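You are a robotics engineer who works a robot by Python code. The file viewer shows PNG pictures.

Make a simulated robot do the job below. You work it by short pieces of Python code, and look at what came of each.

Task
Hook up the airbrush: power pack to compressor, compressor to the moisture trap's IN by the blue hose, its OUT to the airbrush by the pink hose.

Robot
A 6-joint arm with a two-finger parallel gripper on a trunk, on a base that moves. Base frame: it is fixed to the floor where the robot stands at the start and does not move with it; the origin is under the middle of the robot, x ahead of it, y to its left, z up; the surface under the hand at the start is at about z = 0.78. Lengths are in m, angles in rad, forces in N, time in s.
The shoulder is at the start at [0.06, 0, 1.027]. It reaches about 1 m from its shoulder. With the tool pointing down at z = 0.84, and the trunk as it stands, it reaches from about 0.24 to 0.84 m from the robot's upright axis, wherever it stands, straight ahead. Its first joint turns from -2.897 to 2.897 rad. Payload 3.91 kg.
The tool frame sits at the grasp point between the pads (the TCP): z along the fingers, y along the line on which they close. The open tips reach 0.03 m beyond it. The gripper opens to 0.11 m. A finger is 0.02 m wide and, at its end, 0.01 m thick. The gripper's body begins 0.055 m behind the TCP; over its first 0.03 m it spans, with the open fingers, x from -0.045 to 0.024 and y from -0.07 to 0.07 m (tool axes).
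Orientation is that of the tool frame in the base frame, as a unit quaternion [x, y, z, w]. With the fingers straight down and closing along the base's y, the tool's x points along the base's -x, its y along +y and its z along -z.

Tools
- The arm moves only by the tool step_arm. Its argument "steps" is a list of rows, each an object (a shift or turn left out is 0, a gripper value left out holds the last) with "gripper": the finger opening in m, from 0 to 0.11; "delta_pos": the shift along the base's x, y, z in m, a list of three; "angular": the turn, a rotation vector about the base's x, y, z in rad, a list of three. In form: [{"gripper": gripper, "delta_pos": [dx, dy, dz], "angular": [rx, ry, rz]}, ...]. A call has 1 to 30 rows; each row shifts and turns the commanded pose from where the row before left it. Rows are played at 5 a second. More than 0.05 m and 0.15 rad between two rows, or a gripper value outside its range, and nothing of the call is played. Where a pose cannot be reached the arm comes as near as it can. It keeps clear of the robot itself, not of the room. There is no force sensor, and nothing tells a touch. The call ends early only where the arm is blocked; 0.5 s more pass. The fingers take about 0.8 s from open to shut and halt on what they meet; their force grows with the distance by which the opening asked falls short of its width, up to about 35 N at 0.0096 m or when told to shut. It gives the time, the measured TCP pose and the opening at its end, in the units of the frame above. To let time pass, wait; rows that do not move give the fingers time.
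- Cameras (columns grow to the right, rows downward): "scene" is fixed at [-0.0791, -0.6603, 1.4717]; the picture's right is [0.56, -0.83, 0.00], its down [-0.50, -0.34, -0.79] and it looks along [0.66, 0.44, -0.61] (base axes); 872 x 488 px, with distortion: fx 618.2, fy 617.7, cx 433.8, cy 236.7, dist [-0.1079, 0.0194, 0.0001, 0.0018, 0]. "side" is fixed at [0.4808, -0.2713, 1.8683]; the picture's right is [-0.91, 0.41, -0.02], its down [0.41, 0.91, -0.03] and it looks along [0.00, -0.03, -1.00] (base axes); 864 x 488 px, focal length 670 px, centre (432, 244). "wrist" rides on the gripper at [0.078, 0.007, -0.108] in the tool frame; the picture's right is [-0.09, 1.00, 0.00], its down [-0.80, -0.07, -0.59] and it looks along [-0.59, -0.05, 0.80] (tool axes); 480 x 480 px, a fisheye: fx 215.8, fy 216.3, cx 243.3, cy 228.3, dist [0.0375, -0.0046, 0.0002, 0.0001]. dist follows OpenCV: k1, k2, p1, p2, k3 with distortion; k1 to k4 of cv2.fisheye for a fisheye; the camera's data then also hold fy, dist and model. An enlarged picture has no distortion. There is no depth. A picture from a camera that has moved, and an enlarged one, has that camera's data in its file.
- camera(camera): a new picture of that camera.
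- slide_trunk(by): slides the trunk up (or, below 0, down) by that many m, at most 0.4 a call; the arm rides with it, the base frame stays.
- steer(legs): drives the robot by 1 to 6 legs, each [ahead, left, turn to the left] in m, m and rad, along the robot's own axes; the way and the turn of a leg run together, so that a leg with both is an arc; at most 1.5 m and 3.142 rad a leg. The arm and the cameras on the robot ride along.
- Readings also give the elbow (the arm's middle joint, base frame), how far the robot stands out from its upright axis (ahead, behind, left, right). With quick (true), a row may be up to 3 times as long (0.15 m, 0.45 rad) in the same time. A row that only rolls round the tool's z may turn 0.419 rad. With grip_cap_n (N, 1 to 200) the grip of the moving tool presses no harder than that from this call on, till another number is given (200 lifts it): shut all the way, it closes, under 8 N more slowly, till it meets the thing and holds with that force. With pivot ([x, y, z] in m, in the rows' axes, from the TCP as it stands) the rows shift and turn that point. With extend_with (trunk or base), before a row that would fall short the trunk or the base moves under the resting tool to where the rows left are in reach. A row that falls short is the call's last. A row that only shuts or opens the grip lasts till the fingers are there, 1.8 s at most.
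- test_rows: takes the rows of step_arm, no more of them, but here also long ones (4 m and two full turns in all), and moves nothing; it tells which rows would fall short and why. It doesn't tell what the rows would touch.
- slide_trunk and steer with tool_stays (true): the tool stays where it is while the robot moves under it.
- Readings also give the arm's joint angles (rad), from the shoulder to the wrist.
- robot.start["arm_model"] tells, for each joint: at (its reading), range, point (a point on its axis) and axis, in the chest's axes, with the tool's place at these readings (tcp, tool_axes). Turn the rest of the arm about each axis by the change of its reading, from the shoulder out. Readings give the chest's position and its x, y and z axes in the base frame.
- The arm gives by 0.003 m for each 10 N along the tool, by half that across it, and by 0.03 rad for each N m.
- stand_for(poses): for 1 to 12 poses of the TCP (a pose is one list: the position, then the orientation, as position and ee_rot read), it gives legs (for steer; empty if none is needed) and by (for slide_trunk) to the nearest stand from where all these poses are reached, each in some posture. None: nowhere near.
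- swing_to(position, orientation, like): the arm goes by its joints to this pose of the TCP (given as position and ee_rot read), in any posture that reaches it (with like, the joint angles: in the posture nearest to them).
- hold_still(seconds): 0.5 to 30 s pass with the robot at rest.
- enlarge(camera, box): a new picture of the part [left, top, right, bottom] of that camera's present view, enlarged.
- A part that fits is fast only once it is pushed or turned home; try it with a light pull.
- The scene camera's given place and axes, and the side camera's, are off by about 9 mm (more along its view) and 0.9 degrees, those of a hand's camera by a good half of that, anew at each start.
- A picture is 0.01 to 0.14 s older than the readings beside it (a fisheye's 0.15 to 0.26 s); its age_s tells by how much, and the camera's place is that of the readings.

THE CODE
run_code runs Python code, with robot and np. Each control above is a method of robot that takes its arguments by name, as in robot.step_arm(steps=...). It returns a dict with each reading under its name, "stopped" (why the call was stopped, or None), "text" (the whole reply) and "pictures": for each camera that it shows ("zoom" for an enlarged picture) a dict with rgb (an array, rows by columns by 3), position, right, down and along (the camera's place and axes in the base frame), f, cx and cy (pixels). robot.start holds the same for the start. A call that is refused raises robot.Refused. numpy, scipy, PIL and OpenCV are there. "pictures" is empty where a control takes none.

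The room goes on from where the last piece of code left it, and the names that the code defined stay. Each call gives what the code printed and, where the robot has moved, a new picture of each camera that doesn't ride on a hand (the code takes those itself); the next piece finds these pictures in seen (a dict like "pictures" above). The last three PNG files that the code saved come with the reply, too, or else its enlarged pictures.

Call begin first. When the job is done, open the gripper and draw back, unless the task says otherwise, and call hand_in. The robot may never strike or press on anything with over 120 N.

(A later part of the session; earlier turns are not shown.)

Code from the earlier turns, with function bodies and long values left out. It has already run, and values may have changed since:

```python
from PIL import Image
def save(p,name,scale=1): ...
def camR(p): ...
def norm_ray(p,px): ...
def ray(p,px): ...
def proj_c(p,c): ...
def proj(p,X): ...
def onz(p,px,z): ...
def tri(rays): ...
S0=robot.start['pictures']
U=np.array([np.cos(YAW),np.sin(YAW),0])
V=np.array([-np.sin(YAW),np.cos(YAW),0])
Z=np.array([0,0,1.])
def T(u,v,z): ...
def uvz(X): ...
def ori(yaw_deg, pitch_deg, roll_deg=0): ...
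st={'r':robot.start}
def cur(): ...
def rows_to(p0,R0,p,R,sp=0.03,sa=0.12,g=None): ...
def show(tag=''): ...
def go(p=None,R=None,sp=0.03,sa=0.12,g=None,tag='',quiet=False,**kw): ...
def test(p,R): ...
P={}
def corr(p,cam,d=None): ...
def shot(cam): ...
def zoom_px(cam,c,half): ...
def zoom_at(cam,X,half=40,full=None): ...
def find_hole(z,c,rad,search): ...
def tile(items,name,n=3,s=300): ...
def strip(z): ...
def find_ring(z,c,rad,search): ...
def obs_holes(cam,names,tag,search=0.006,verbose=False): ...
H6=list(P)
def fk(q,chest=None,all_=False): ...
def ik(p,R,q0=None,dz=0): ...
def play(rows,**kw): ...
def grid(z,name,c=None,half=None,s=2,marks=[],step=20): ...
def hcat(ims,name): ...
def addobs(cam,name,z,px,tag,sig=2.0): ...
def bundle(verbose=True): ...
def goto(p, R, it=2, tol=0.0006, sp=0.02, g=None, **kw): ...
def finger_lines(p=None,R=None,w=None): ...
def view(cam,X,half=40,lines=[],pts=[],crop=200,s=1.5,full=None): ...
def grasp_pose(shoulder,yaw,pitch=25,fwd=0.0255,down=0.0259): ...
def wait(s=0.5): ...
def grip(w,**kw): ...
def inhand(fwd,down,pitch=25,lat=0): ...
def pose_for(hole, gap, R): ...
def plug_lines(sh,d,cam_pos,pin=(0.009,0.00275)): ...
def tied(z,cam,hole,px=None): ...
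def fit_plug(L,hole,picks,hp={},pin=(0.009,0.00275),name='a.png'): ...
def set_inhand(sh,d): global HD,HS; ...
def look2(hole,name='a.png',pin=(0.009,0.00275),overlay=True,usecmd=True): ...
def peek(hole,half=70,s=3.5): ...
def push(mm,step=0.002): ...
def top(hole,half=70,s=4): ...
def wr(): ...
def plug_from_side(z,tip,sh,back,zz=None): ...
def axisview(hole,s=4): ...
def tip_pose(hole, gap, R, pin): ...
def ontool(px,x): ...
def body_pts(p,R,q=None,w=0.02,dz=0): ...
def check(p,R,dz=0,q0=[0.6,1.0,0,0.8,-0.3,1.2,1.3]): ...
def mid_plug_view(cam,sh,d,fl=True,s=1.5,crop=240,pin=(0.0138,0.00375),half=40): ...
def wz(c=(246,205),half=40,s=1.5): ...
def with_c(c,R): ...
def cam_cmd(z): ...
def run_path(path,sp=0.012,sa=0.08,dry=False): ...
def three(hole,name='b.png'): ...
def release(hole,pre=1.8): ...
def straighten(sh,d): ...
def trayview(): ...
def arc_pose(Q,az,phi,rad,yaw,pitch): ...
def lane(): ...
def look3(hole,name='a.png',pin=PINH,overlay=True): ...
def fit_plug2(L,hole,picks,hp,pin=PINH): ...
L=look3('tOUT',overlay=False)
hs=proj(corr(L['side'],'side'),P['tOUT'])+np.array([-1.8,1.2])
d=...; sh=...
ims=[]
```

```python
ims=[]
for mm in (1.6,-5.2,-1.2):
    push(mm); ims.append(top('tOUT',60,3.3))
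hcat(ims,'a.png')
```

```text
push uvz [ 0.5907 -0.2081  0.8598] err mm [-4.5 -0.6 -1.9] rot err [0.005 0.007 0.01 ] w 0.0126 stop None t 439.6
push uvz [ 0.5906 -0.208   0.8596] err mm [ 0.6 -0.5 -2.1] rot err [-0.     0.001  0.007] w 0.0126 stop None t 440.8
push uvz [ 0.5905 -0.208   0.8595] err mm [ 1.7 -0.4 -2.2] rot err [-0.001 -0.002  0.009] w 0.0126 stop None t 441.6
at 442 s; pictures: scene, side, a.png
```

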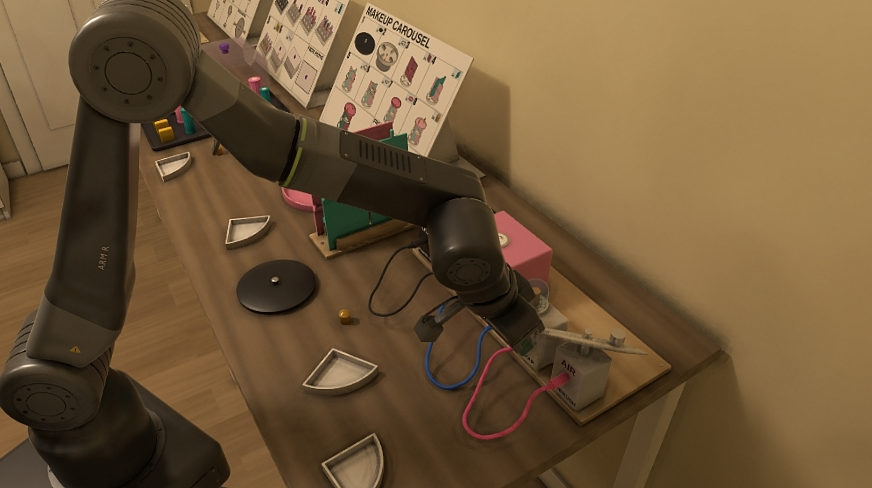

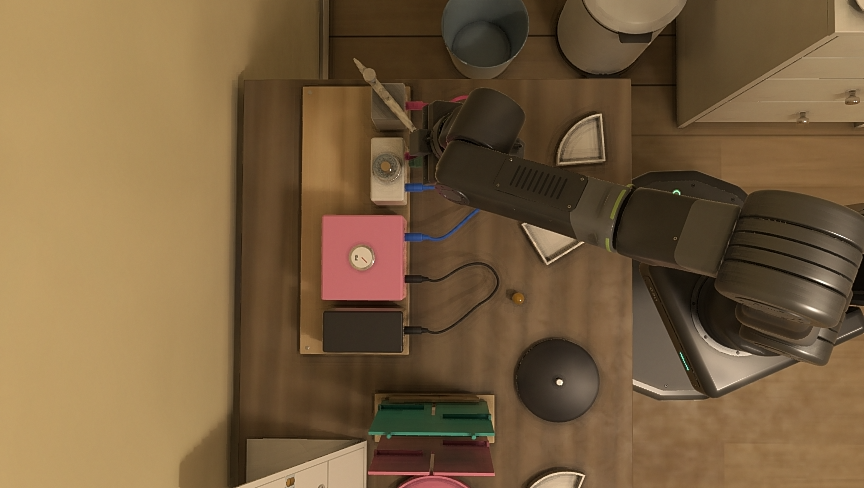

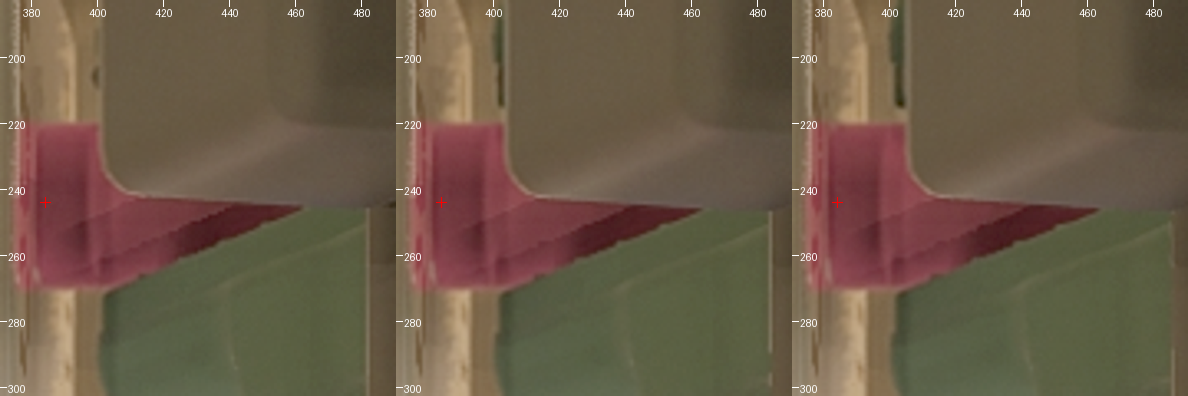

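```python
push(1.8); grip(0.025)
go(st['cp']-0.025*st['cR'][:,2]-0.004*U,sp=0.008,quiet=True)
go(st['cp']+0.05*Z-0.045*U,sp=0.015,quiet=True)
go(T(0.44,-0.05,1.05),ori(0,5),quiet=True)
go(T(0.40,0.08,1.12),ori(0,0),g=0.11); wait(5)
def vcat(ims,name):
    out=Image.new('RGB',(max(i.width for i in ims),sum(i.height for i in ims)));y=0
    for i in ims: out.paste(i,(0,y));y+=i.height
    out.save(name)
hcat([top(h,65,2) for h in H6],'r1.png'); hcat([peek(h,65,2) for h in H6],'r2.png')
vcat([Image.open('r1.png'),Image.open('r2.png')],'a.png')
now=shot('side'); a=S0['side']['rgb'].astype(float); b=now['rgb'].astype(float)
Image.fromarray(np.clip((a+b)/2,0,255).astype(np.uint8)).crop((220,40,680,440)).resize((1150,1000),Image.LANCZOS).save('b.png')
save(robot.enlarge(camera='scene',box=[330,190,680,450])['pictures']['zoom'],'c.png',1.4)
```

```text
push uvz [ 0.5905 -0.208   0.8596] err mm [-0.1 -0.5 -2.1] rot err [-0.     0.001  0.007] w 0.0126 stop None t 442.5
width 0.0247
 uvz [0.3999 0.0794 1.1196] err mm [-0.1 -0.6 -0.4] rot err [-0.004 -0.007  0.   ] w 0.11 stop None t 451.1
at 456 s; pictures: scene, side, a.png, b.png, c.png
```

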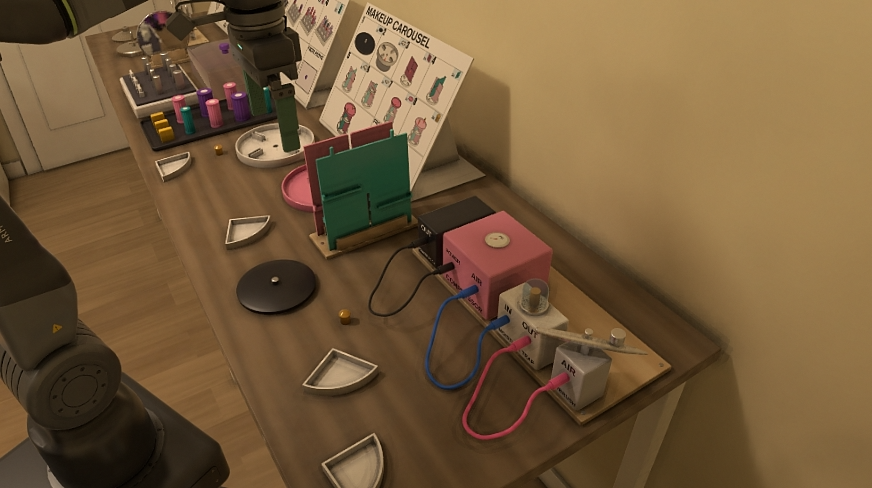

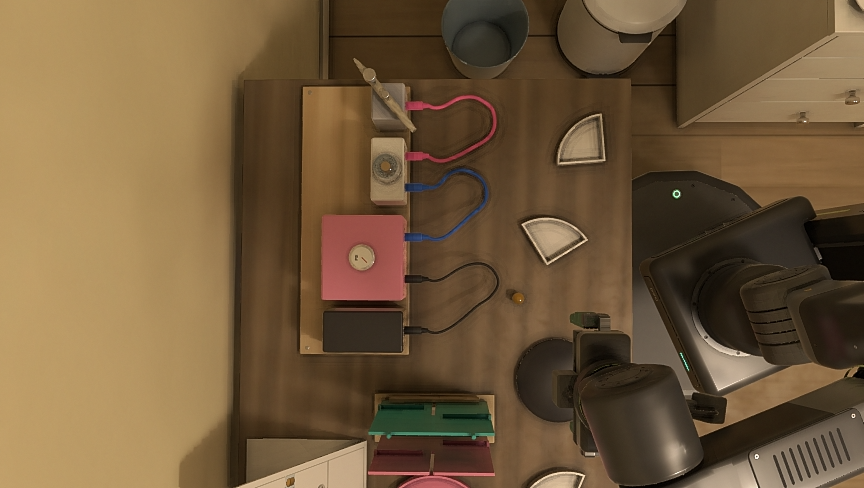

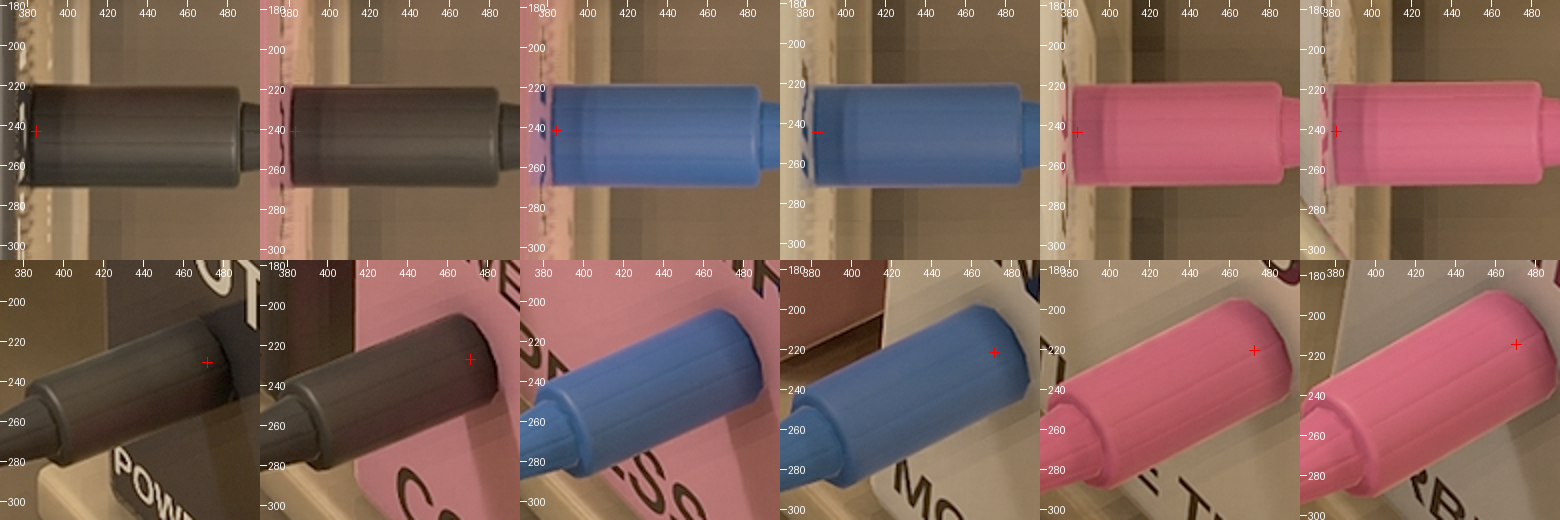

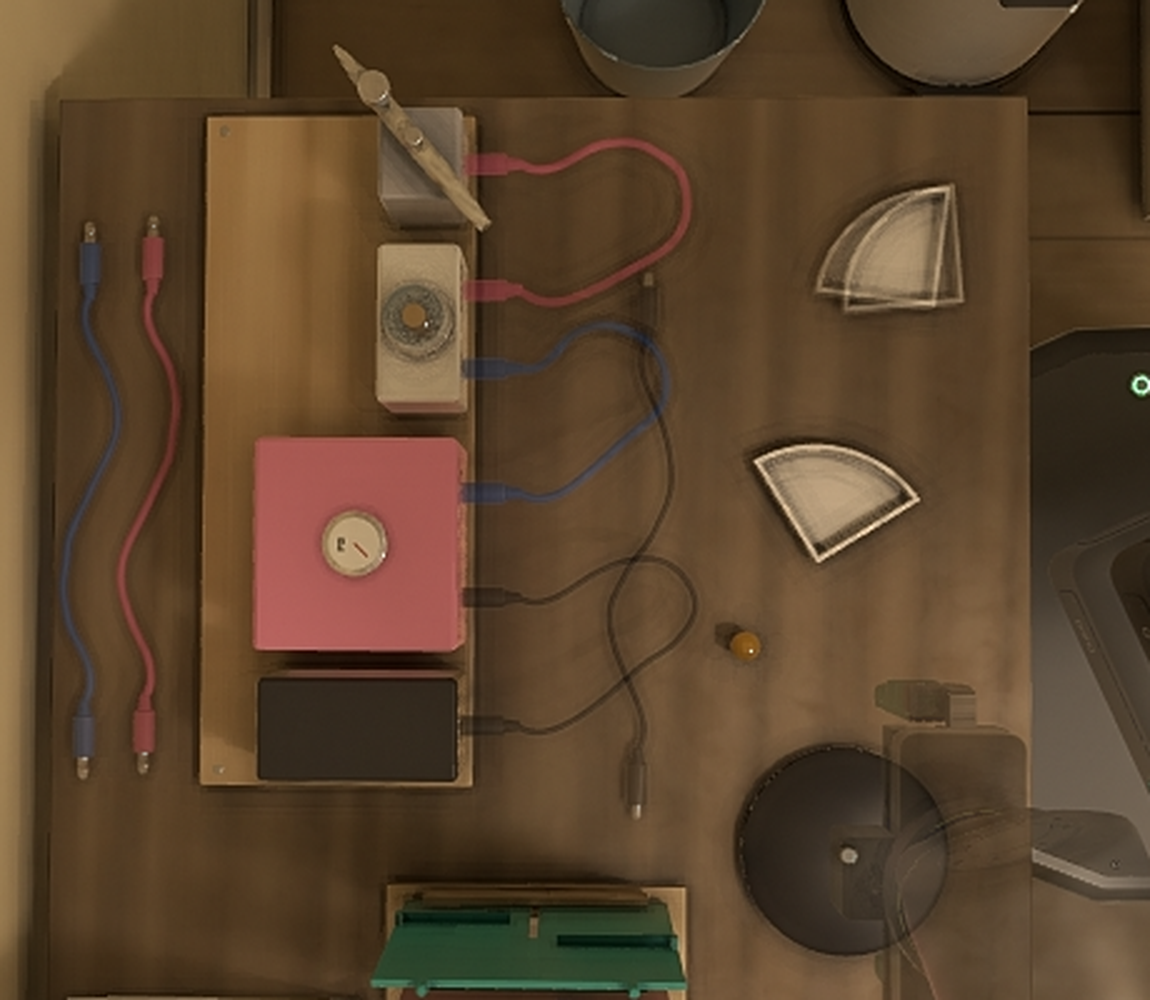

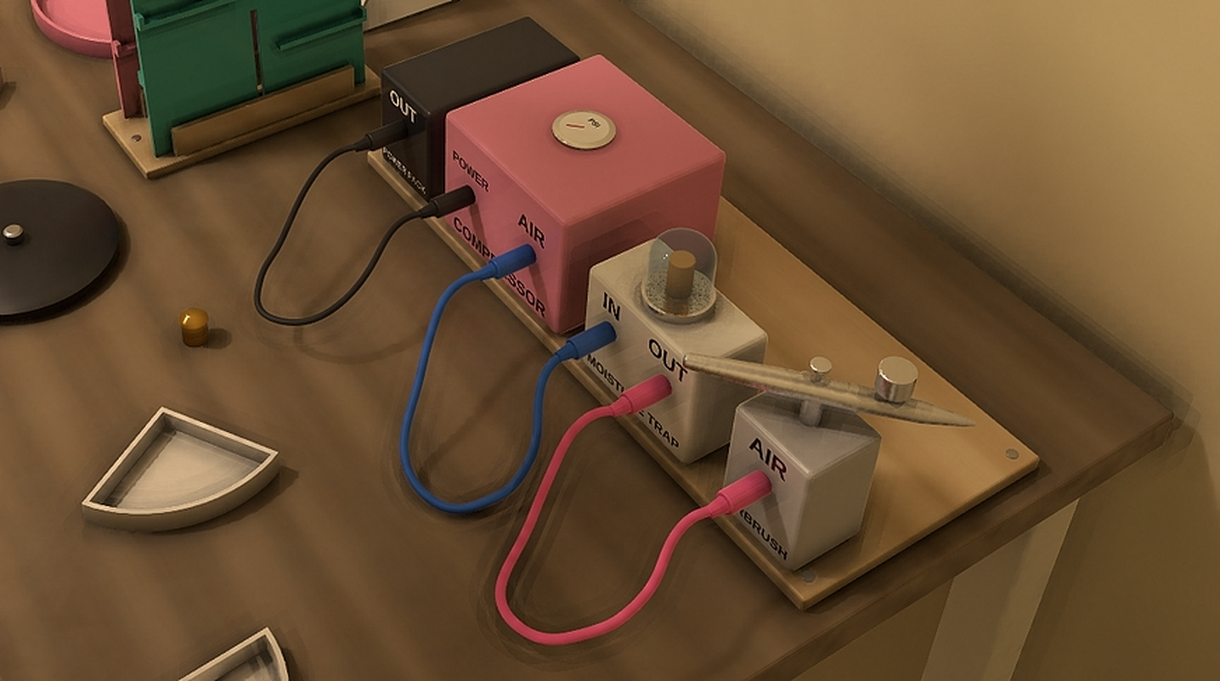

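Request:
hand_in()

```text
Handed in.
```

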